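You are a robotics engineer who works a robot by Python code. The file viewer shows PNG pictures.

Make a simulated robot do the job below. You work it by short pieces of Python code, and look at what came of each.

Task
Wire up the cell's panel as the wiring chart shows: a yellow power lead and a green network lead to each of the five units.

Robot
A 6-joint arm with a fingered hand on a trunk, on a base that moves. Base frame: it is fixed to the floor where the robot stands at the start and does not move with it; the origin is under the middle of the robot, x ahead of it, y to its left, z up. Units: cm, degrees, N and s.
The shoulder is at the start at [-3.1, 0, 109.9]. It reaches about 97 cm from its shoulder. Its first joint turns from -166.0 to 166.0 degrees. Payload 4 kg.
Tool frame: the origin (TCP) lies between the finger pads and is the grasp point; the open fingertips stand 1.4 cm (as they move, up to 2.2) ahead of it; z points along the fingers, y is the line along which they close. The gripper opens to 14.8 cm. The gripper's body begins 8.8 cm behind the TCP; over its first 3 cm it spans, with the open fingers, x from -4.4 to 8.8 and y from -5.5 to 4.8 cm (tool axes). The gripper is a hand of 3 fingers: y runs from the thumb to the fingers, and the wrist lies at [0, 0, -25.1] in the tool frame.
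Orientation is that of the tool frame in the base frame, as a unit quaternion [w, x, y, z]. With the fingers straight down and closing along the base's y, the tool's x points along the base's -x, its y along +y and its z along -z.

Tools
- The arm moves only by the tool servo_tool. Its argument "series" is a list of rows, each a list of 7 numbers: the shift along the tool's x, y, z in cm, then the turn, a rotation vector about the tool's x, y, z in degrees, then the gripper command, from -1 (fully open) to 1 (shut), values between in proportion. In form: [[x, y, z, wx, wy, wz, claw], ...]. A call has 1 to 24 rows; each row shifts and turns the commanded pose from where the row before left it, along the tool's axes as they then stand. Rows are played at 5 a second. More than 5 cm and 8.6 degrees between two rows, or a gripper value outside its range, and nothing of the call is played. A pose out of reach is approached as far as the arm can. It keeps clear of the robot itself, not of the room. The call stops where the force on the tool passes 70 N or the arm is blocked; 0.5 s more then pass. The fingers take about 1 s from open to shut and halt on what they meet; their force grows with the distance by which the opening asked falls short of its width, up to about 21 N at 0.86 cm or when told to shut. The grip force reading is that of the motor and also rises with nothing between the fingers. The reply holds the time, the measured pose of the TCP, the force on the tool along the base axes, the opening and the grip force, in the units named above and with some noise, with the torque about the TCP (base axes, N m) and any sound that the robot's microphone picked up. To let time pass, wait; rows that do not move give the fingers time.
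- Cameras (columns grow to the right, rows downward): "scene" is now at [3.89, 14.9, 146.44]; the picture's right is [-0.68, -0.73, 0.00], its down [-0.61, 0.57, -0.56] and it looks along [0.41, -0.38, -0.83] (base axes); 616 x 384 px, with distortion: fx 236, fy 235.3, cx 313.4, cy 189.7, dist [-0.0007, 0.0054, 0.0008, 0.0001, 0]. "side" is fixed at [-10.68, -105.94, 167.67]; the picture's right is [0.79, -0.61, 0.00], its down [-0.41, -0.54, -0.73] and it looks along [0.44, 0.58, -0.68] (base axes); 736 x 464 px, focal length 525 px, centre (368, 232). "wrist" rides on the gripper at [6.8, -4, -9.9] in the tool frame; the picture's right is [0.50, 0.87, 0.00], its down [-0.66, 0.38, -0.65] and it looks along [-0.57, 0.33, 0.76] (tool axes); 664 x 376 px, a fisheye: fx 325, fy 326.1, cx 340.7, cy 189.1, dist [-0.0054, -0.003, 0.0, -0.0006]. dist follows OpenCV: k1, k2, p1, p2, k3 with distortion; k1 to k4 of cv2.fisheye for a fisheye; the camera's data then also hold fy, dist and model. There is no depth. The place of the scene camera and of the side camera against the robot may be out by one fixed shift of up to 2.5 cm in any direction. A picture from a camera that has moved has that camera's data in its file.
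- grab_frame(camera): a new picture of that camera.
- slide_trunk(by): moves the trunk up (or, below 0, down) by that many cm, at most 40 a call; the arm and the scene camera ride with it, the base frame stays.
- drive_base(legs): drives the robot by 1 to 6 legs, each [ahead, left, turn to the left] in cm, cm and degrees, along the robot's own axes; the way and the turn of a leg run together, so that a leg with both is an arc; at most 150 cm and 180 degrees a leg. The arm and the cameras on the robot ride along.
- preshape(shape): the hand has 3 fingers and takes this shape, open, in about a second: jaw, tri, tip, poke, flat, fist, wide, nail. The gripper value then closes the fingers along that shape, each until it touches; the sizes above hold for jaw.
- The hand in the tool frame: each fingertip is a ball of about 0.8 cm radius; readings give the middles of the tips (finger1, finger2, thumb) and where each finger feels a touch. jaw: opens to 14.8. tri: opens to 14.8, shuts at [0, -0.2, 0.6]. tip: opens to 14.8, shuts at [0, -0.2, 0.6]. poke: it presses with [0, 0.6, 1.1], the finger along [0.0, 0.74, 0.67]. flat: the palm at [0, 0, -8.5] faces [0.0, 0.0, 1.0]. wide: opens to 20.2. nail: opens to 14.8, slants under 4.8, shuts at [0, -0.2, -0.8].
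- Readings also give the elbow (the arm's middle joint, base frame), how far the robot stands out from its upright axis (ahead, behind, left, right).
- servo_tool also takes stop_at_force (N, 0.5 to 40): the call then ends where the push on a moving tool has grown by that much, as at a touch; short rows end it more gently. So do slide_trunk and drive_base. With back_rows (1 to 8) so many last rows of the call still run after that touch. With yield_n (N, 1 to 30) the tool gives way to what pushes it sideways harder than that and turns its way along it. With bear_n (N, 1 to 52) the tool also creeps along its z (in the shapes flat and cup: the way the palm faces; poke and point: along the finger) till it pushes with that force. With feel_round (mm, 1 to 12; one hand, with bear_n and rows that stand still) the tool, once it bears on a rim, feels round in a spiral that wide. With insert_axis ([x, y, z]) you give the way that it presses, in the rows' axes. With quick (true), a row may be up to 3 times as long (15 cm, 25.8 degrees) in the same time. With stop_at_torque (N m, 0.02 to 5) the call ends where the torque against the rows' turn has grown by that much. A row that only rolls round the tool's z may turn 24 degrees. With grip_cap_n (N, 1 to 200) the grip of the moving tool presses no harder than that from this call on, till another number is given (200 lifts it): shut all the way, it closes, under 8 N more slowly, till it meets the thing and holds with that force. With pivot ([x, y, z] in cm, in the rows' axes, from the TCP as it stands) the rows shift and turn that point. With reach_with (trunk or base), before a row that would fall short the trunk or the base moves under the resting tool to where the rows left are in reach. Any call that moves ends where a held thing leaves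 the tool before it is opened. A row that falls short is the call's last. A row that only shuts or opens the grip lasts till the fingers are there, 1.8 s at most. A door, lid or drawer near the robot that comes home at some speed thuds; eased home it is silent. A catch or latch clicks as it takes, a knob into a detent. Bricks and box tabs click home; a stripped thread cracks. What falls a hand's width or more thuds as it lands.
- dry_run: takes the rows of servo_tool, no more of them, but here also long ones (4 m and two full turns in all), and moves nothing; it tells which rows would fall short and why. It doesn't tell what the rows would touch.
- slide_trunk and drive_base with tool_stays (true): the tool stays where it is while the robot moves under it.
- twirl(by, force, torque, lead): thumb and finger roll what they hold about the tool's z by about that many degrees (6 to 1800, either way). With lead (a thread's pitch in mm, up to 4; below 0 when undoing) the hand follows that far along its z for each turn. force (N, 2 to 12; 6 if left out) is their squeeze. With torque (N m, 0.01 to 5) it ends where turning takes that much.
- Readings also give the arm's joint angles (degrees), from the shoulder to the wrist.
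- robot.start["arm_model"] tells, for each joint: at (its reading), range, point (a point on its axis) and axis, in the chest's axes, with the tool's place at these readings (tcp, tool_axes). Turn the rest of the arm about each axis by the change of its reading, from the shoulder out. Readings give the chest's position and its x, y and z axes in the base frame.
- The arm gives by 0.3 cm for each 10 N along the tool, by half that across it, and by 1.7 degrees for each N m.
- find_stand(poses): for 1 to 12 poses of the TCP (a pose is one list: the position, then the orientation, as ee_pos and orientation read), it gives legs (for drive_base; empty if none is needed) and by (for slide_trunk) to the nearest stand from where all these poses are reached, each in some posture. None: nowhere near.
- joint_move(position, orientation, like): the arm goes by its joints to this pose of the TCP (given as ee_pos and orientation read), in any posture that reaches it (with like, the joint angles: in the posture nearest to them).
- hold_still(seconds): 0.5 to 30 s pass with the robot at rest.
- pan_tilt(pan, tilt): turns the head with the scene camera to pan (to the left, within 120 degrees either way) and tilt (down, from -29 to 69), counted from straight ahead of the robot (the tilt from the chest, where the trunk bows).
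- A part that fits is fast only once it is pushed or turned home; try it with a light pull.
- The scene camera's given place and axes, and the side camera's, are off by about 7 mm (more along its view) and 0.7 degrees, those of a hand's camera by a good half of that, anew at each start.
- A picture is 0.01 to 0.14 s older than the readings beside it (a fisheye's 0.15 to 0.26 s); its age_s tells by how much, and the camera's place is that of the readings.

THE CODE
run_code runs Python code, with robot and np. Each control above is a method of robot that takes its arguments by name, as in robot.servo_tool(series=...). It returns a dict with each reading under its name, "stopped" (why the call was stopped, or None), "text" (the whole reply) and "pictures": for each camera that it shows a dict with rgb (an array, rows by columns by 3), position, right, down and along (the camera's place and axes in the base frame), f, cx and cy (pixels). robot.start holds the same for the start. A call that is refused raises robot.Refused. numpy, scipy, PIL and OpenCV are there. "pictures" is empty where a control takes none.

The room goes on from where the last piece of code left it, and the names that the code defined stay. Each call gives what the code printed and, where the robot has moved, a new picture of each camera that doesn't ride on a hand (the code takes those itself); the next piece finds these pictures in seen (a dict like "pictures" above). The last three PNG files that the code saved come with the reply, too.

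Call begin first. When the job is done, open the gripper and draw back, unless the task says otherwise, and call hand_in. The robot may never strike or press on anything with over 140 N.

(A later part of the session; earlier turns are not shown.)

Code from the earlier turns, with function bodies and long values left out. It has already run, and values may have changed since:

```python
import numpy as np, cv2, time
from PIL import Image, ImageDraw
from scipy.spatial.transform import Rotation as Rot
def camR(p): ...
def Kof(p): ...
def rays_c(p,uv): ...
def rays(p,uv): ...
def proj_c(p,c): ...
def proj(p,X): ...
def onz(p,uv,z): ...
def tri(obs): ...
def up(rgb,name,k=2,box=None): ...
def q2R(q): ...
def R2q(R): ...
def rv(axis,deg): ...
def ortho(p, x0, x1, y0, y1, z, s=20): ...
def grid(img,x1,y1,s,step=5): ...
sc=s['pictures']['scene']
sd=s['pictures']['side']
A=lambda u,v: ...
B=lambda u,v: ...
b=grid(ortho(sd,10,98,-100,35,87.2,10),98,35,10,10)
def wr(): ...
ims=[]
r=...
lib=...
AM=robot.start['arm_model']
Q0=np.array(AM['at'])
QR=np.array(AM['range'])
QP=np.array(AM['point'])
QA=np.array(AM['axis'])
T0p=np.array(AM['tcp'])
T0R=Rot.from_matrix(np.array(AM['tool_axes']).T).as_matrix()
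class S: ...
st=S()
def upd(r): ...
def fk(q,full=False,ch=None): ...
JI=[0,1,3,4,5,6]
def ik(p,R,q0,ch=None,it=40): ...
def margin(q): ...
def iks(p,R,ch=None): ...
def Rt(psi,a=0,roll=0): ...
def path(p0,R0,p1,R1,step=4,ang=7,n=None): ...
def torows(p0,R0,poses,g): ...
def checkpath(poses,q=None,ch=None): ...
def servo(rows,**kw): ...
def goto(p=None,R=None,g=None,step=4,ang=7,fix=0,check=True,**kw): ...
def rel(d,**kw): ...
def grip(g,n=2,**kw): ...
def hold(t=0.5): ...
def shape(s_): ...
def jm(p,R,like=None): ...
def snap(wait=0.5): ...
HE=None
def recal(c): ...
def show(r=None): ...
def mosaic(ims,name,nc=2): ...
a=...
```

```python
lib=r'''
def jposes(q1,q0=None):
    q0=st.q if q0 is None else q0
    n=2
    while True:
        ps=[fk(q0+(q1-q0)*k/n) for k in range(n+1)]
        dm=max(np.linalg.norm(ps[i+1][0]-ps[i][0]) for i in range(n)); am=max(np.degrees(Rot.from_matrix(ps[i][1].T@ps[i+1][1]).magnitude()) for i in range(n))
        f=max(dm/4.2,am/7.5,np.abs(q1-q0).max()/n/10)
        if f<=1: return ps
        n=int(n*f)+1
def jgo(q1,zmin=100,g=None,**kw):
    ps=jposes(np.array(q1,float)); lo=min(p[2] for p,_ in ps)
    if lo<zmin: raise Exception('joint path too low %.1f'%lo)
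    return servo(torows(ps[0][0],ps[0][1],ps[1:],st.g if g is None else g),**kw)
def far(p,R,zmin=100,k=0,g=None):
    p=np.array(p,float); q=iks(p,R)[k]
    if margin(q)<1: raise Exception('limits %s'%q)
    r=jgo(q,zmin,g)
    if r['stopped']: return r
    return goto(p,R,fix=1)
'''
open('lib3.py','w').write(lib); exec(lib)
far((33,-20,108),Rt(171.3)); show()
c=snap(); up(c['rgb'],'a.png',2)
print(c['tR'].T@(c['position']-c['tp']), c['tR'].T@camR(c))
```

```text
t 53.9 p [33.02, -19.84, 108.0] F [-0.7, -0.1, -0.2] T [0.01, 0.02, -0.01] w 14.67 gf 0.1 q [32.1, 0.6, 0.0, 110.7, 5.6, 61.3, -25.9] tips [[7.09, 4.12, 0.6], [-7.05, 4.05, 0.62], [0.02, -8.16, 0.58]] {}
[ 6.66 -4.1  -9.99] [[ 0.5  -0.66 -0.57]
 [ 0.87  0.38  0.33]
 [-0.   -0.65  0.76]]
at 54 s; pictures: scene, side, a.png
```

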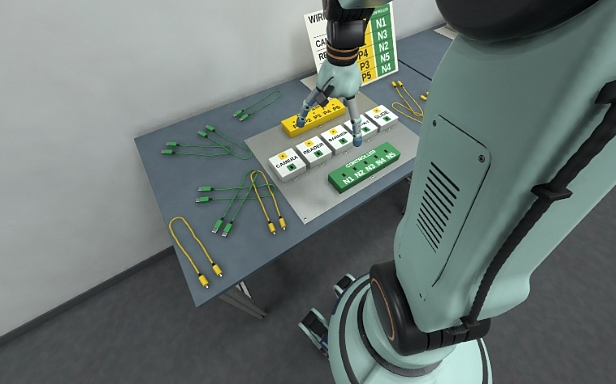

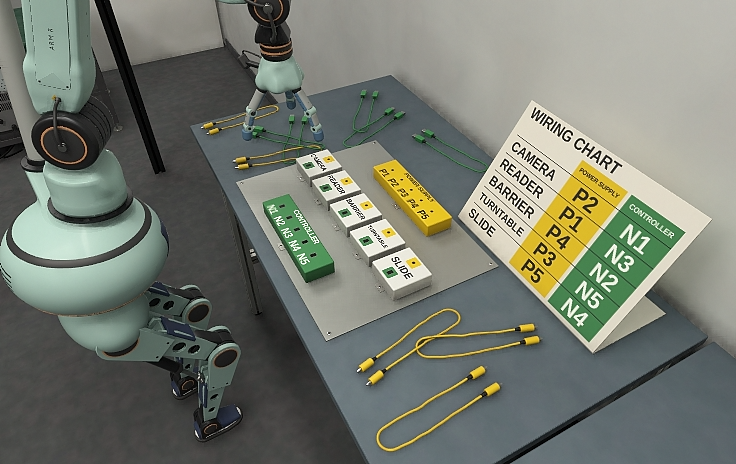

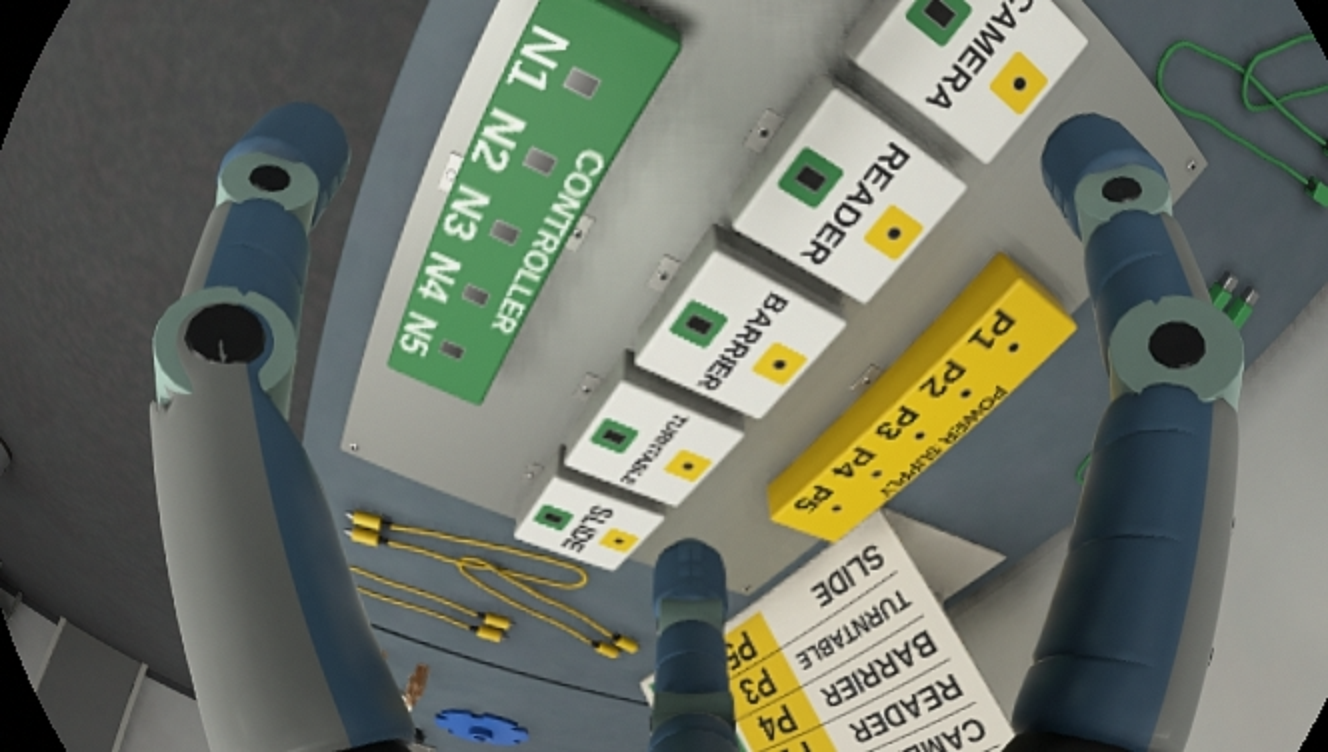

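```python
V=[c]
def snapq():
    c=snap(); c['q']=st.q.copy(); c['fk']=fk(st.q); return c
for p,psi,a,roll in [((45,-20,103),171.3,0,0),((50,-24,98),171.3,0,0),((48,-28,103),220,0,0),((48,-28,103),270,0,0),((45,-22,104),120,0,0),((45,-25,104),75,0,0),((45,-22,102),75,35,0),((42,-25,100),171,35,0),((33,-25,98),171,0,0),((42,-36,99),171,0,0),((42,-12,98),200,0,0)]:
    far(p,Rt(psi,a,roll),zmin=96.5); c=snapq(); V.append(c)
    print(p,'ee',c['tp'],'fk',c['fk'][0],'cam(ee)',c['tR'].T@(c['position']-c['tp']),'cam(fk)',c['fk'][1].T@(c['position']-c['fk'][0]),np.degrees(Rot.from_matrix(Rt(psi,a,roll).T@c['tR']).as_rotvec()),st.cp)
mosaic([v['rgb'] for v in V[1:7]],'a.png')
```

```text
(45, -20, 103) ee [ 45.16 -19.95 102.91] fk [ 45.02 -20.01 102.95] cam(ee) [  6.76  -4.25 -10.08] cam(fk) [  6.83  -4.14 -10.03] [-0.57 -0.04 -0.1 ] [ -6.02  -0.01 110.39]
(50, -24, 98) ee [ 49.95 -24.02  97.89] fk [ 49.96 -24.06  98.03] cam(ee) [  6.8   -3.89 -10.15] cam(fk) [  6.85  -3.92 -10.  ] [-0.07  0.09 -0.1 ] [ -6.02  -0.01 110.39]
(48, -28, 103) ee [ 47.9  -28.02 103.01] fk [ 47.99 -28.07 103.09] cam(ee) [  6.68  -4.15 -10.02] cam(fk) [ 6.78 -4.18 -9.95] [-0.19 -0.42 -0.1 ] [ -6.02  -0.01 110.39]
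(48, -28, 103) ee [ 47.81 -27.98 102.97] fk [ 47.91 -28.13 102.98] cam(ee) [ 6.82 -4.25 -9.99] cam(fk) [ 6.92 -4.1  -9.99] [0.23 0.46 0.23] [ -6.02  -0.01 110.39]
(45, -22, 104) ee [ 45.06 -21.97 104.03] fk [ 44.99 -22.03 104.03] cam(ee) [  6.73  -3.98 -10.11] cam(fk) [  6.83  -4.01 -10.1 ] [-0.25  0.05  0.34] [ -6.02  -0.01 110.39]
(45, -25, 104) ee [ 45.02 -25.05 103.96] fk [ 44.95 -24.94 103.95] cam(ee) [ 6.7  -3.97 -9.93] cam(fk) [ 6.77 -3.9  -9.95] [ 0.01  0.11 -0.07] [ -6.02  -0.01 110.39]
(45, -22, 102) ee [ 44.98 -21.99 102.03] fk [ 44.98 -22.06 102.02] cam(ee) [  6.88  -3.87 -10.01] cam(fk) [ 6.86 -3.95 -9.97] [-0.    0.21  0.36] [ -6.02  -0.01 110.39]
(42, -25, 100) ee [ 41.93 -24.9   99.92] fk [ 41.94 -25.01  99.92] cam(ee) [ 6.7  -3.91 -9.88] cam(fk) [ 6.79 -3.96 -9.87] [-0.07  0.11 -0.11] [ -6.02  -0.01 110.39]
(33, -25, 98) ee [ 32.94 -24.95  97.97] fk [ 32.98 -24.94  97.98] cam(ee) [ 6.73 -4.   -9.94] cam(fk) [ 6.7  -4.06 -9.93] [-0.06  0.25 -0.24] [ -6.02  -0.01 110.39]
(42, -36, 99) ee [ 41.87 -36.06  99.07] fk [ 41.9  -36.05  99.05] cam(ee) [ 6.86 -4.02 -9.93] cam(fk) [ 6.85 -4.05 -9.95] [-0.14  0.34 -0.08] [ -6.02  -0.01 110.39]
(42, -12, 98) ee [ 42.13 -11.85  98.03] fk [ 42.04 -11.95  98.01] cam(ee) [ 6.75 -4.19 -9.97] cam(fk) [  6.8   -4.05 -10.  ] [-0.22  0.29 -0.11] [ -6.02  -0.01 110.39]
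at 92 s; pictures: scene, side, a.png
```

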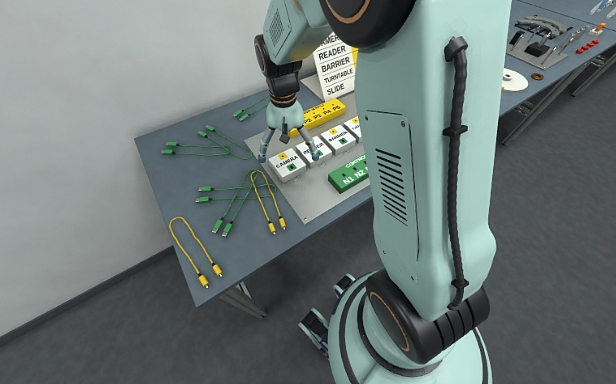

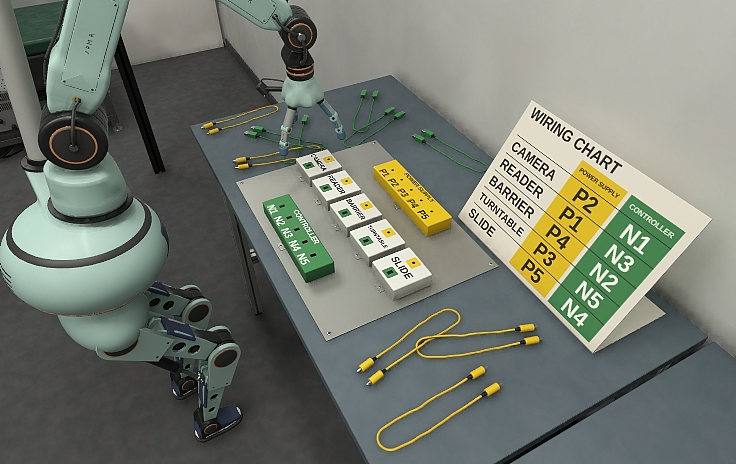

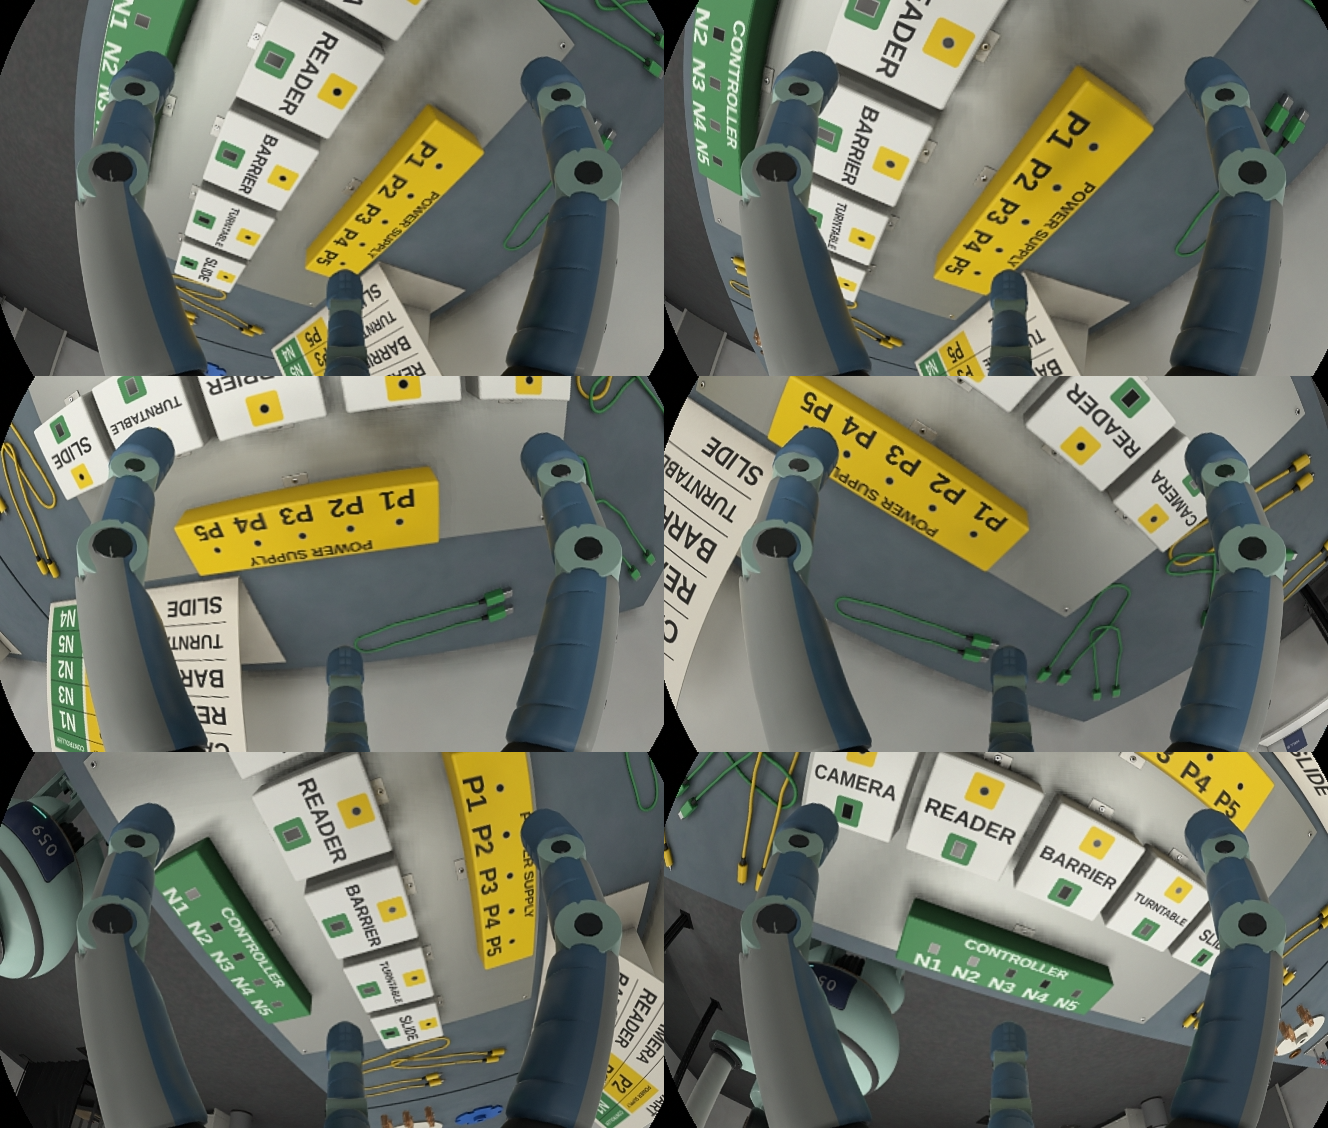

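```python
lib=r'''
from scipy import ndimage as ndi
from scipy.optimize import least_squares
def hsv(rgb): return cv2.cvtColor(np.ascontiguousarray(rgb),cv2.COLOR_RGB2HSV)
def ymask(rgb):
    h=hsv(rgb); return (h[...,0]>15)&(h[...,0]<36)&(h[...,1]>110)&(h[...,2]>60)
def gmask(rgb):
    h=hsv(rgb); return (h[...,0]>52)&(h[...,0]<84)&(h[...,1]>90)&(h[...,2]>25)
def findhole(c,X,kind,rad=1.0,s=30):
    # rectified patch round X, returns pixel of the socket centre
    n=int(2.0*s); g=(np.arange(-n,n+1))/s; A,B=np.meshgrid(g,g)
    P=np.c_[X[0]+A.ravel(),X[1]+B.ravel(),np.full(A.size,X[2])]
    if ((X-c['position'])@c['along'])<2: return None
    uv=proj(c,P).astype(np.float32); u0=proj(c,X)[0]; H,W=c['rgb'].shape[:2]
    if not(8<u0[0]<W-8 and 8<u0[1]<H-8): return None
    im=cv2.remap(c['rgb'],uv[:,0].reshape(A.shape),uv[:,1].reshape(A.shape),cv2.INTER_LINEAR)
    f=im.astype(float)
    sc_=(np.minimum(f[...,0],f[...,1])-f[...,2]) if kind=='y' else (f[...,1]-np.maximum(f[...,0],f[...,2]))
    m=ymask(im) if kind=='y' else gmask(im)
    if m.sum()<500: return None
    m=sc_>0.6*np.median(sc_[m])
    lab,k=ndi.label(~m); best=None
    for i in range(1,k+1):
        b=lab==i
        if b[0].any() or b[-1].any() or b[:,0].any() or b[:,-1].any(): continue
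        ar=b.sum()/s/s; x,y=A[b].mean(),B[b].mean(); d=np.hypot(x,y)
        ev=np.linalg.eigvalsh(np.cov(A[b],B[b])) if b.sum()>5 else np.array([1e-9,1])
        ok=(0.2<ar<1.0 and ev[1]/ev[0]<2.5) if kind=='y' else (0.9<ar<2.6 and ev[1]/ev[0]<3.5)
        if ok and d<rad and (best is None or d<best[0]): best=(d,x,y,ar)
    if best is None: return None
    return proj(c,X+np.array([best[1],best[2],0]))[0]
UN=['CAM','REA','BAR','TUR','SLI']
def kindof(k): return 'y' if k[0]=='P' or k[-1]=='y' else 'g'
'''
open('lib4.py','w').write(lib); exec(lib)
c=V[0]; px=lambda u,v:(u/2-.25,v/2-.25)
init={'N1':(582,83),'N2':(540,161),'N3':(505,232),'N4':(475,296),'N5':(452,350),'P1':(1013,347),'P2':(965,394),'P3':(919,436),'P4':(876,474),'P5':(836,508),'CAMy':(1019,84),'REAy':(894,234),'BARy':(780,365),'TURy':(688,467),'SLIy':(618,541),'CAMg':(940,14),'REAg':(810,177),'BARg':(699,325),'TURg':(614,437),'SLIg':(552,518)}
SK={k:onz(c,px(*v),90.2)[0] for k,v in init.items()}
obs=[]
for i,c in enumerate(V):
    for k,X in SK.items():
        uv=findhole(c,X,kindof(k),1.2)
        if uv is not None: obs.append((i,k,uv))
print(len(obs),[sum(o[0]==i for o in obs) for i in range(len(V))])
keys=list(SK)
t0=np.array([6.8,-4,-9.95]); Rc0=Rot.from_matrix(np.array([c['tR'].T@camR(c) for c in V])).mean().as_matrix(); print(Rc0)
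def fused(c):
    ps=[c['tp']];Rs=[c['tR']]
    if 'fk' in c: ps.append(c['fk'][0]);Rs.append(c['fk'][1])
    Rs.append(Rot.from_matrix(np.array([c['raw'][k] for k in('right','down','along')]).T@Rc0.T).as_matrix())
    R=Rot.from_matrix(np.array(Rs)).mean().as_matrix(); ps.append(c['raw']['position']-R@t0)
    return np.mean(ps,0),R
FP=[fused(c) for c in V]
def unpack(x): return x[:3],Rc0@Rot.from_rotvec(x[3:6]).as_matrix(),x[6:66].reshape(20,3),x[66:].reshape(-1,6)
def res(x):
    t,Rc,X,D=unpack(x); out=[]; cams=[]
    for i,(p,R) in enumerate(FP):
        R2=R@Rot.from_rotvec(D[i,3:]).as_matrix(); cams.append((p+D[i,:3]+R2@t,R2@Rc))
    C=np.array([(X[keys.index(k)]-cams[i][0])@cams[i][1] for i,k,uv in obs])
    e=(proj_c(V[0],C)-np.array([o[2] for o in obs]))/0.3
    return np.r_[e.ravel(),(D[:,:3]/0.05).ravel(),(D[:,3:]/np.radians(0.12)).ravel()]
x0=np.r_[t0,0,0,0,np.array([SK[k] for k in keys]).ravel(),np.zeros(6*len(V))]
sol=least_squares(res,x0,loss='soft_l1'); t,Rc,X,D=unpack(sol.x)
print('t',t,'dR',np.degrees(sol.x[3:6]),'rms px',0.3*np.sqrt(np.mean(sol.fun[:2*len(obs)]**2)),'pose sd',D[:,:3].std(0),np.degrees(D[:,3:].std(0)))
for k,x in zip(keys,X): print(k,x,sum(o[1]==k for o in obs))
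for j,nm in enumerate(['ee','fk']):
    e=[(V[i]['tp'] if j==0 else V[i]['fk'][0])-FP[i][0]-D[i,:3] for i in range(1,len(V))]; print(nm,np.mean(e,0),np.std(e,0))
    e=[np.degrees(Rot.from_matrix((FP[i][1]@Rot.from_rotvec(D[i,3:]).as_matrix()).T@(V[i]['tR'] if j==0 else V[i]['fk'][1])).as_rotvec()) for i in range(1,len(V))]; print(nm,np.mean(e,0),np.std(e,0))
```

```text
127 [18, 13, 12, 8, 7, 18, 0, 0, 14, 14, 9, 14]
[[ 0.5  -0.66 -0.57]
 [ 0.87  0.38  0.33]
 [ 0.   -0.65  0.76]]
t [ 6.47 -4.12 -9.49] dR [-0.3   0.27 -0.24] rms px 0.05443181996140924 pose sd [0.02 0.02 0.03] [0.03 0.02 0.03]
N1 [ 28.58 -21.6   88.76] 4
N2 [ 27.88 -25.95  88.76] 6
N3 [ 27.18 -30.3   88.77] 6
N4 [ 26.48 -34.65  88.77] 6
N5 [ 25.78 -39.    88.77] 6
P1 [ 57.28 -26.19  88.76] 7
P2 [ 56.58 -30.54  88.76] 7
P3 [ 55.88 -34.9   88.75] 10
P4 [ 55.18 -39.25  88.77] 10
P5 [ 54.49 -43.63  88.74] 9
CAMy [ 47.3  -12.81  88.75] 4
REAy [ 45.67 -22.91  88.77] 8
BARy [ 44.04 -33.    88.76] 9
TURy [ 42.42 -43.11  88.76] 5
SLIy [ 40.8  -53.24  88.74] 4
CAMg [ 52.73 -20.42  54.35] 1
REAg [ 40.23 -22.04  88.76] 7
BARg [ 38.6  -32.13  88.76] 5
TURg [ 36.98 -42.22  88.77] 6
SLIg [ 35.35 -52.34  88.76] 7
ee [ 0.02  0.04 -0.02] [0.06 0.05 0.05]
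ee [-0.02  0.01  0.  ] [0.03 0.07 0.08]
fk [ 0.01 -0.01  0.  ] [0.03 0.03 0.02]
fk [ 0.02 -0.02  0.  ] [0.03 0.04 0.04]
at 92 s; pictures: none, as the robot has not moved
```

```python
SK={k:x.copy() for k,x in zip(keys,X)}; SK['CAMg']=SK['CAMy']+SK['REAg']-SK['REAy']
HE=(t,Rc)
for p,psi,a,roll in [((40,-24,103),171,45,0),((40,-22,103),90,45,0),((45,-26,103),150,-30,0),((45,-28,103),240,40,0),((42,-20,100),171,0,0)]:
    try: far(p,Rt(psi,a,roll),zmin=97); V.append(snapq())
    except Exception as e: print(e)
def fused(c):
    if 'fk' not in c: return c['tp'],c['tR']
    return .75*c['fk'][0]+.25*c['tp'], Rot.from_matrix(np.array([c['fk'][1],c['tR']])).mean([.7,.3]).as_matrix()
obs=[]
for i,c in enumerate(V):
    recal(c)
    for k,X in SK.items():
        uv=findhole(c,X,kindof(k),0.6)
        if uv is not None: obs.append((i,k,uv))
print(len(obs),[sum(o[0]==i for o in obs) for i in range(len(V))])
FP=[fused(c) for c in V]
def res(x):
    t,Rc,X,D=unpack(x); cams=[]
    for i,(p,R) in enumerate(FP):
        R2=R@Rot.from_rotvec(D[i,3:]).as_matrix(); cams.append((p+D[i,:3]+R2@t,R2@Rc))
    C=np.array([(X[keys.index(k)]-cams[i][0])@cams[i][1] for i,k,uv in obs])
    e=(proj_c(V[0],C)-np.array([o[2] for o in obs]))/0.1
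    return np.r_[e.ravel(),(D[:,:3]/0.035).ravel(),(D[:,3:]/np.radians(0.05)).ravel()]
x0=np.r_[t,0,0,0,np.array([SK[k] for k in keys]).ravel(),np.zeros(6*len(V))]
sol=least_squares(res,x0,loss='soft_l1'); t,Rc,X,D=unpack(sol.x)
print('t',t,'dR',np.degrees(sol.x[3:6]),'rms px',0.1*np.sqrt(np.mean(sol.fun[:2*len(obs)]**2)),'pose sd',D[:,:3].std(0),np.degrees(D[:,3:].std(0)))
SK={k:x.copy() for k,x in zip(keys,X)}; HE=(t,Rc)
print({k:list(np.round(v,2)) for k,v in SK.items()}.__repr__().replace('np.float64',''))
d=SK['P1']-SK['P5']; print(np.degrees(np.arctan2(d[1],d[0]))); d=SK['CAMy']-SK['SLIy']; print(np.degrees(np.arctan2(d[1],d[0])))
print(repr(t.tolist()),repr(Rc.tolist()))
```

```text
211 [18, 13, 12, 10, 7, 18, 14, 11, 15, 14, 9, 14, 14, 8, 11, 11, 12]
t [ 6.47 -4.13 -9.53] dR [-0.26  0.36 -0.27] rms px 0.055902651361850624 pose sd [0.02 0.03 0.02] [0.03 0.04 0.04]
{'N1': [(28.63), (-21.58), (88.83)], 'N2': [(27.93), (-25.93), (88.82)], 'N3': [(27.24), (-30.27), (88.82)], 'N4': [(26.54), (-34.63), (88.81)], 'N5': [(25.84), (-38.98), (88.8)], 'P1': [(57.29), (-26.14), (88.81)], 'P2': [(56.59), (-30.49), (88.81)], 'P3': [(55.9), (-34.85), (88.79)], 'P4': [(55.21), (-39.2), (88.79)], 'P5': [(54.53), (-43.59), (88.76)], 'CAMy': [(47.29), (-12.79), (88.83)], 'REAy': [(45.68), (-22.87), (88.83)], 'BARy': [(44.08), (-32.96), (88.79)], 'TURy': [(42.47), (-43.08), (88.76)], 'SLIy': [(40.87), (-53.2), (88.74)], 'CAMg': [(41.85), (-11.93), (88.83)], 'REAg': [(40.25), (-22.01), (88.82)], 'BARg': [(38.64), (-32.09), (88.81)], 'TURg': [(37.03), (-42.19), (88.79)], 'SLIg': [(35.42), (-52.32), (88.76)]}
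81.02375784026114
80.96507114687434
[6.474456144729164, -4.130033005660731, -9.525757832672477] [[0.5067988236153668, -0.6500852223621384, -0.5661661911916407], [0.8620632185267199, 0.38111147266644363, 0.33406743730176297], [-0.0013998733632688434, -0.6573760332324138, 0.7535614051198369]]
at 114 s; pictures: scene, side
```

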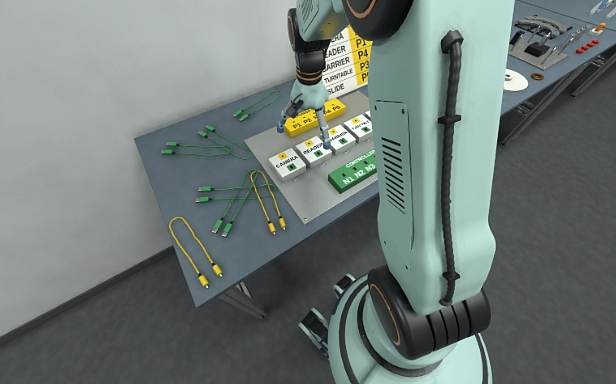

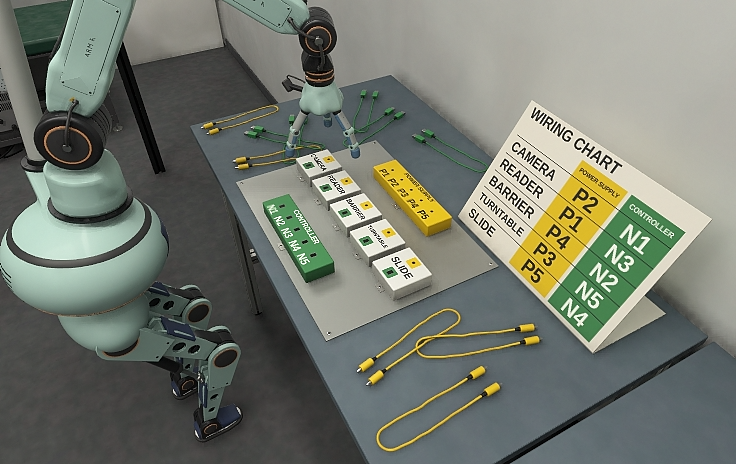

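```python
lib=r'''
def upd(r):
    if 'ee_pos' in r:
        st.r=r; st.ep=np.array(r['ee_pos'],float); st.eR=q2R(r['orientation']); st.q=np.array(r['joint angles'],float)
        st.cp=np.array(r['chest position'],float); st.cR=Rot.from_matrix(np.array(r['chest axes']).T).as_matrix()
        st.fp,st.fR=fk(st.q)
        if np.linalg.norm(st.fp-st.ep)<0.35: st.p=.75*st.fp+.25*st.ep
        else: st.p=st.ep.copy()
        if np.degrees(Rot.from_matrix(st.fR.T@st.eR).magnitude())<0.6: st.R=Rot.from_matrix(np.array([st.fR,st.eR])).mean([.7,.3]).as_matrix()
        else: st.R=st.eR.copy()
    return r
def show(r=None):
    r=r or st.r
    print('t',r['time'],'p',st.p,'F',r.get('mean force',r['contact_force']),'T',r['torque'],'w',r['grip_width'],'gf',r['gripper_force'],'q',np.round(st.q).astype(int),'tips',r['fingertips'],{k:v for k,v in r.items() if k not in KNOWN})
KNOWN={'stopped','text','time','ee_pos','orientation','contact_force','torque','grip_width','gripper_force','shape','fingertips','joint angles','elbow','trunk travel left (down, up)','robot x, y, heading','stands out','chest position','chest axes','head pan, tilt','pictures','mean force',"joints allow a turn about the tool's z of"}
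def top(c,X,z,h=6,s=40,step=1):
    x1=np.round(X[0])+h; y1=np.round(X[1])+h
    return grid(ortho(c,x1-2*h,x1,y1-2*h,y1,z,s),x1,y1,s,step)
'''
open('lib5.py','w').write(lib); exec(lib)
goto((36,0,100),Rt(171),g=0)
goto((31,2.5,91),Rt(163,30)); c1=snap()
goto((32,2.5,91),Rt(163,0)); c2=snap()
goto((40,13,94),Rt(163,0))
goto((40,13,91),Rt(115,30)); c3=snap()
goto((40,13,91),Rt(190,0)); c4=snap()
mosaic([c1['rgb'],c2['rgb'],c3['rgb'],c4['rgb']],'a.png')
mosaic([top(c1,(31,2.5),86,5,50),top(c2,(31,2.5),86,5,50),top(c3,(40,13),86,5,50),top(c4,(40,13),86,5,50)],'b.png')
```

```text
at 127 s; pictures: scene, side, a.png, b.png
```

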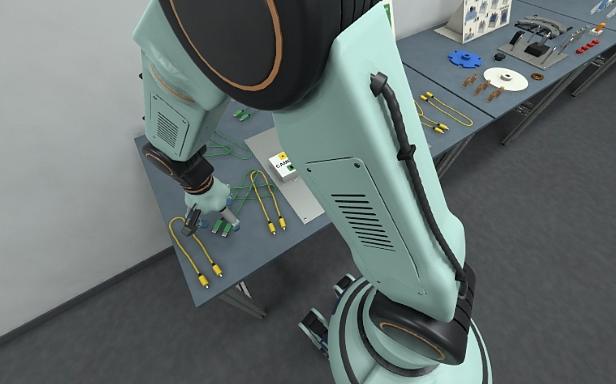

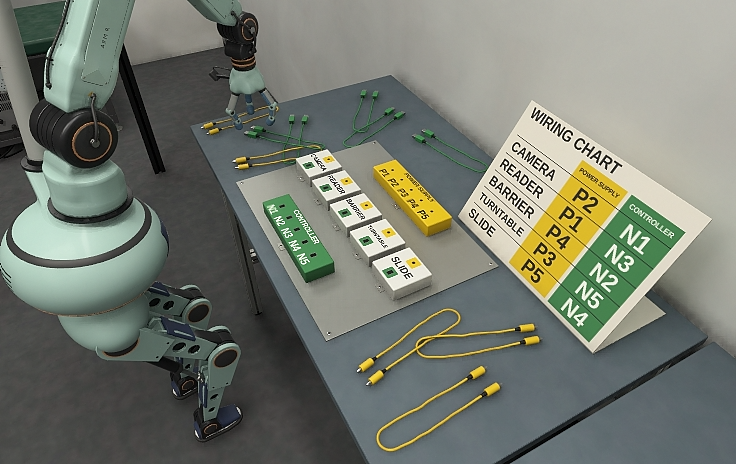

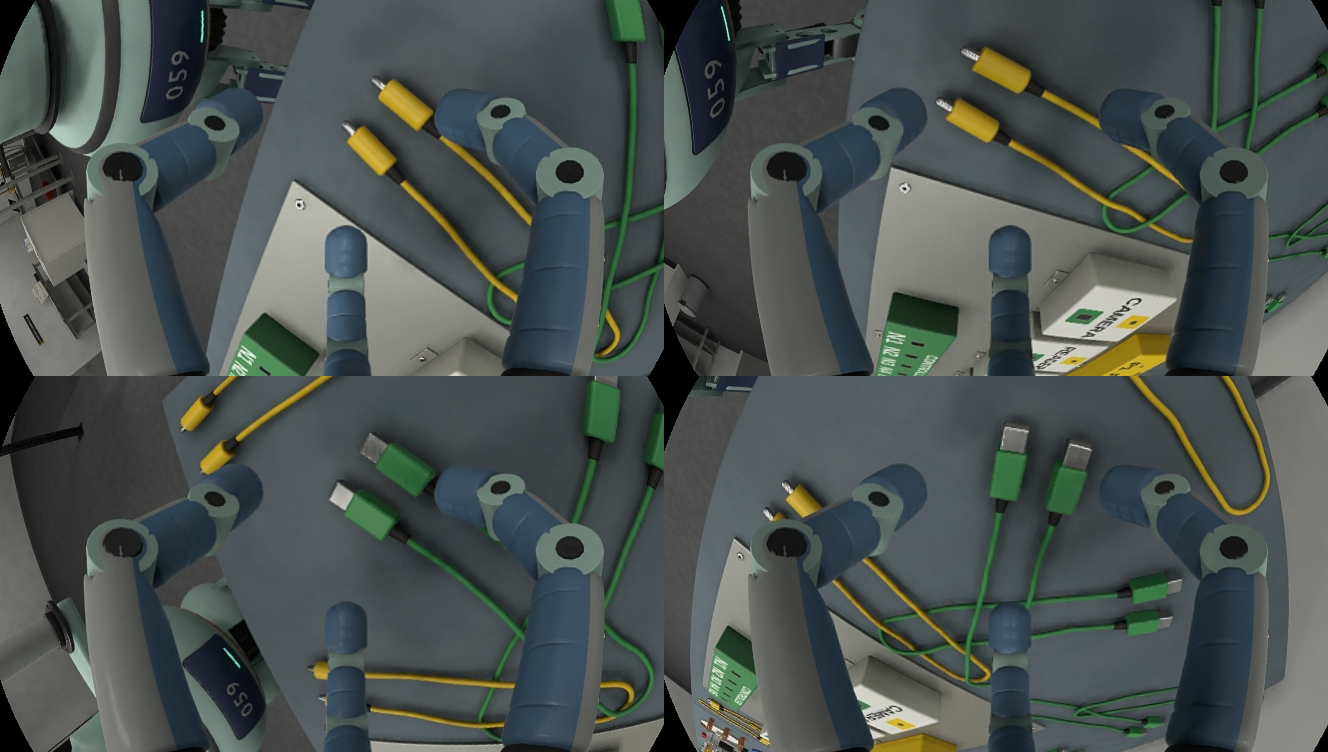

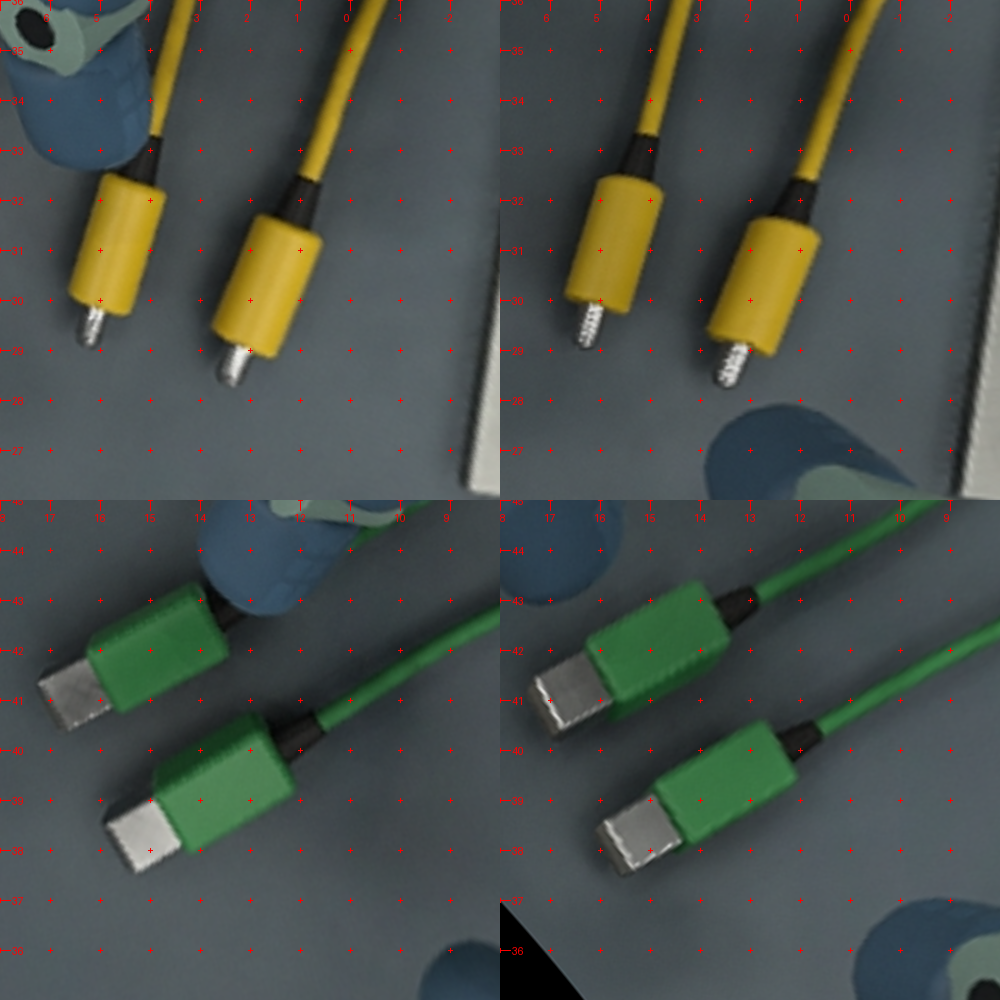

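```python
goto((40,15,94),Rt(190,0))
goto((40,15.5,88.5),Rt(235,0),g=-0.3); c5=snap()
goto((40,15,96),Rt(200,0),g=0)
goto((30,-22,96),Rt(200,0))
goto((29.0,-21.5,91.5),Rt(171,0),g=0); c6=snap()
goto((41.85,-11.9,92),Rt(171,15),g=0); c7=snap()
rel((0,0,5))
def crop(c,X,w=60,h=45,k=5):
    u,v=np.round(proj(c,X)[0]).astype(int); return up(c['rgb'],None,k,(u-w,v-h,u+w,v+h))
mosaic([crop(c5,(40,15,86),65,50),crop(c4,(40,14.5,86),65,50),crop(c6,SK['N1'],65,50),crop(c7,SK['CAMg'],65,50)],'a.png')
```

```text
at 138 s; pictures: scene, side, a.png
```

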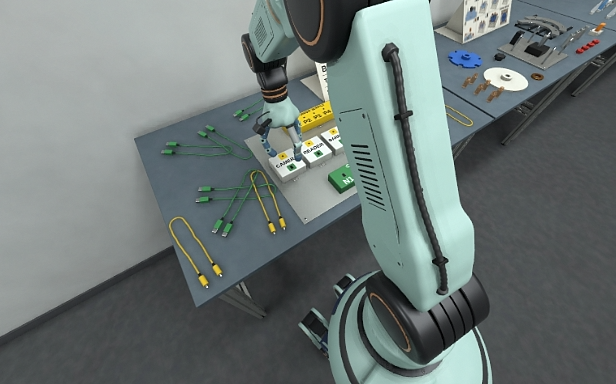

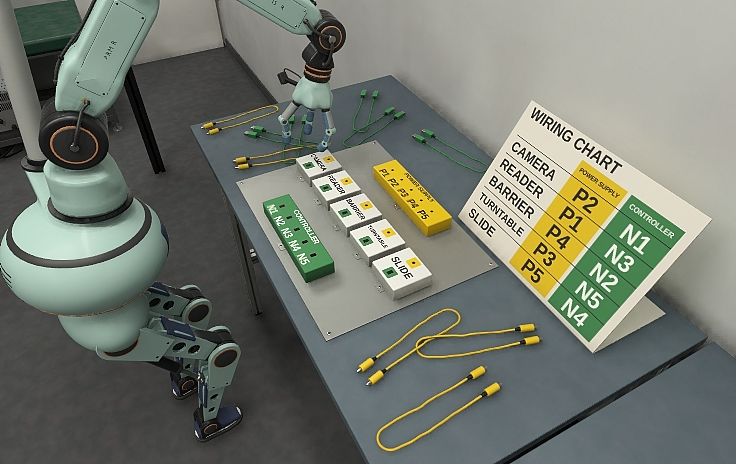

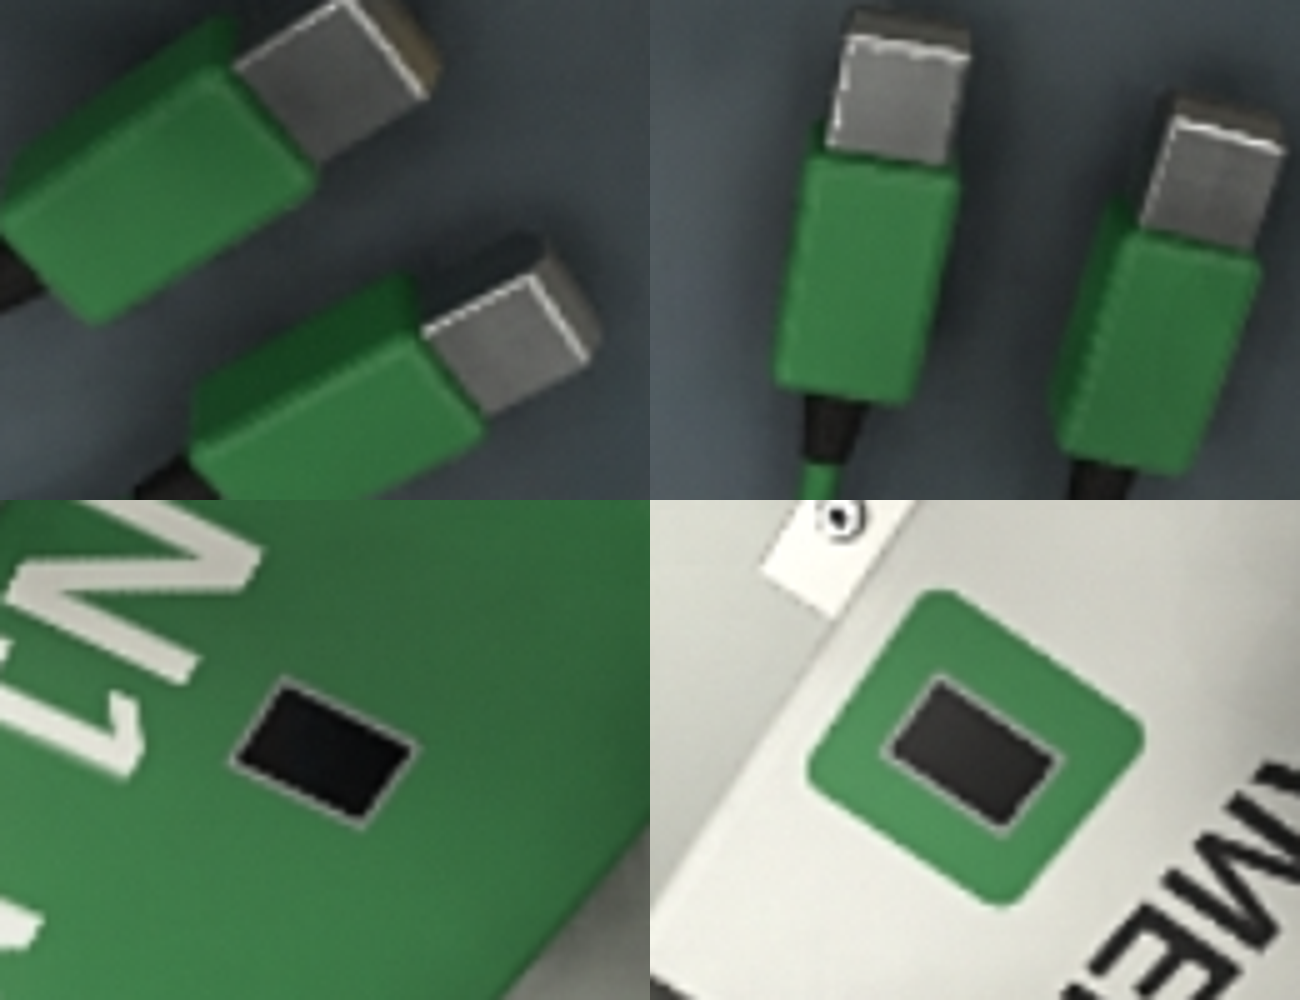

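```python
def cp_(c,X,U,V_,w=65,h=50,k=5):
    u,v=np.round(proj(c,X)[0]).astype(int); return (u-w+(U+.5)/k-.5,v-h+(V_+.5)/k-.5)
P=[]
for a,b in [((212,66),(810,150)),((320,185),(958,173)),((98,325),(910,405)),((0,212),(777,387)),((428,100),(968,52)),((345,-3),(848,35)),((443,68),(970,22))]:
    X,e=tri([(c5,cp_(c5,(40,15,86),*a)),(c4,cp_(c4,(40,14.5,86),b[0]-650,b[1]))]); P.append(X); print(X,e)
print(np.linalg.norm(P[0]-P[1]),np.linalg.norm(P[1]-P[2]),np.linalg.norm(P[4]-P[5]))
goto((32,12,96),Rt(171),g=0.8)
goto((32,12,88),Rt(171))
r=goto((32,12,86),Rt(171),step=0.1,stop_at_force=2); show(); print(r['text'])
hold(); show()
rel((0,0,4))
```

```text
[38.09 14.23 86.05] [0.02 0.02]
[39.28 15.   86.09] [0. 0.]
[40.62 12.81 86.04] [0.04 0.04]
[39.48 12.06 85.87] [0.09 0.09]
[38.54 15.95 86.09] [0.01 0.01]
[37.62 15.34 85.96] [0. 0.]
[38.46 16.1  85.66] [0.01 0.01]
1.4104247466432025 2.5617012689194194 1.107544793496978
STOP: stopped in row 16: the force on the tool changed by as much as was asked; the commanded pose now lies on the row's line, as far along as the tool got
t 144.9 p [32.01 11.98 86.47] F [0.7, 1.0, 0.2] T [0.02, 0.02, 0.0] w 1.49 gf 0.1 q [-19  18   0 130  -6  24  34] tips [[1.32, 0.76, 0.59], [-1.34, 0.65, 0.56], [-0.01, -1.52, 0.64]] {'touch': [None, [-1.03, 1.02, 1.56], None], 'stopped in row 16': "the force on the tool changed by as much as was asked; the commanded pose now lies on the row's line, as far along as the tool got"}
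time: 144.9
ee_pos: [32.04, 11.92, 86.48]
orientation: [-0.004, 0.761, 0.649, -0.001]
contact_force: [0.7, 1.0, 0.2]
torque: [0.02, 0.02, 0.0]
grip_width: 1.49
gripper_force: 0.1
shape: jaw
fingertips: [[1.32, 0.76, 0.59], [-1.34, 0.65, 0.56], [-0.01, -1.52, 0.64]]
touch: [-, [-1.03, 1.02, 1.56], -]
joint angles: [-19.0, 18.0, 0.0, 130.4, -6.2, 23.6, 33.6]
elbow: [16.53, 4.66, 142.01]
joints allow a turn about the tool's z of: [140.0, -200.0]
trunk travel left (down, up): [-25.1, 6.6]
robot x, y, heading: [-0.13, 0.42, -0.2]
stands out: [37.9, 29.2, 35.0, 26.0]
chest position: [-6.02, -0.01, 110.39]
chest axes: [[0.9882, 0.0, -0.1534], [0.0, 1.0, 0.0], [0.1534, 0.0, 0.9882]]
head pan, tilt: [-43.1, 56.2]
stopped in row 16: the force on the tool changed by as much as was asked; the commanded pose now lies on the row's line, as far along as the tool got
t 145.4 p [32.01 11.98 86.47] F [-0.39, 0.13, 0.15] T [-0.02, -0.01, -0.02] w 1.5 gf 0.0 q [-19  18   0 130  -6  24  34] tips [[1.32, 0.76, 0.59], [-1.42, 0.78, 0.51], [-0.01, -1.52, 0.64]] {}
at 146 s; pictures: scene, side
```

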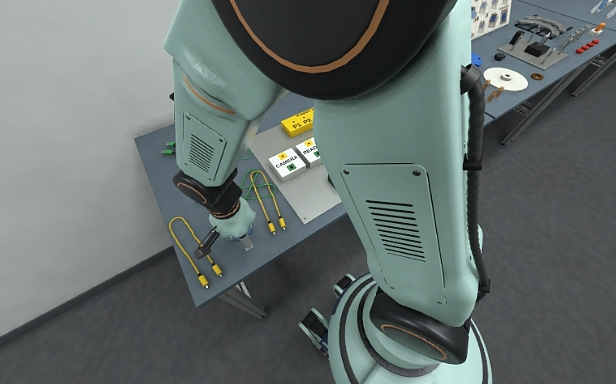

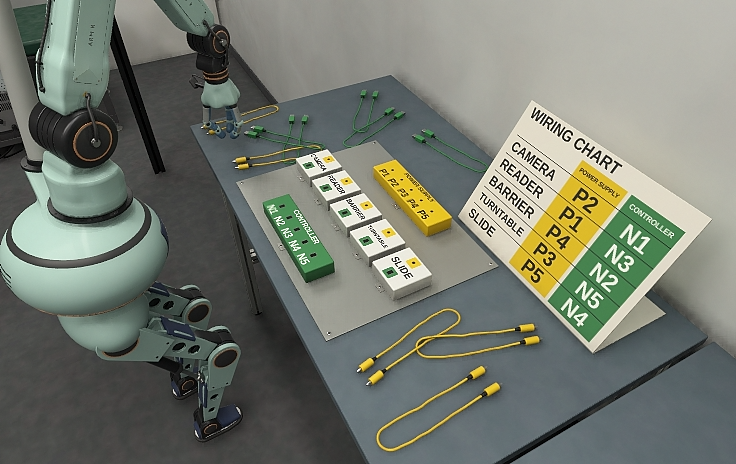

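```python
TZ=85.0
ct=dict(V[0]); ct['position']=HE[0]; ct['right'],ct['down'],ct['along']=HE[1].T
for nm,uvs in [('jaw.7',[(278,148),(183,172)]),('jaw1',[(979-664,163),(891-664,186)]),('tip.7',[(279,523-376),(184,549-376)]),('nail.7',[(246,887-752),(147,918-752)]),('open',[(203/1.5,133/1.5),(173/1.5,251/1.5)])]:
    out=[]
    for uv,off in zip(uvs,(0.85,1.05)):
        d=rays(ct,uv)[0]; out.append(HE[0]+d*(off-HE[0][0])/d[0])
    print(nm,out)
im=up(ims[0],None,3,(100,80,560,300)); d=ImageDraw.Draw(im)
for tp in [[1.69,0.98,0.58],[-1.66,0.96,0.58],[0,-1.93,0.58]]:
    tp=np.array(tp); v=tp-HE[0]; v/=np.linalg.norm(v); e1=np.cross(v,[0,0,1.]); e1/=np.linalg.norm(e1); e2=np.cross(v,e1)
    pts_=proj(ct,[tp+0.8*(np.cos(a)*e1+np.sin(a)*e2) for a in np.linspace(0,6.3,40)])
    d.line([((u+.5-100)*3,(v+.5-80)*3) for u,v in pts_],fill=(255,0,0))
im.save('a.png')
```

```text
jaw.7 [array([ 0.85, -3.01, -1.43]), array([ 1.05, -5.11, -4.14])]
jaw1 [array([ 0.85, -1.75, -1.34]), array([ 1.05, -4.02, -3.99])]
tip.7 [array([ 0.85, -2.99, -1.36]), array([ 1.05, -5.07, -4.15])]
nail.7 [array([ 0.85, -4.06, -1.5 ]), array([ 1.05, -5.93, -4.42])]
open [array([ 0.85, -7.83, -1.62]), array([ 1.05, -6.55, -4.85])]
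at 146 s; pictures: a.png
```

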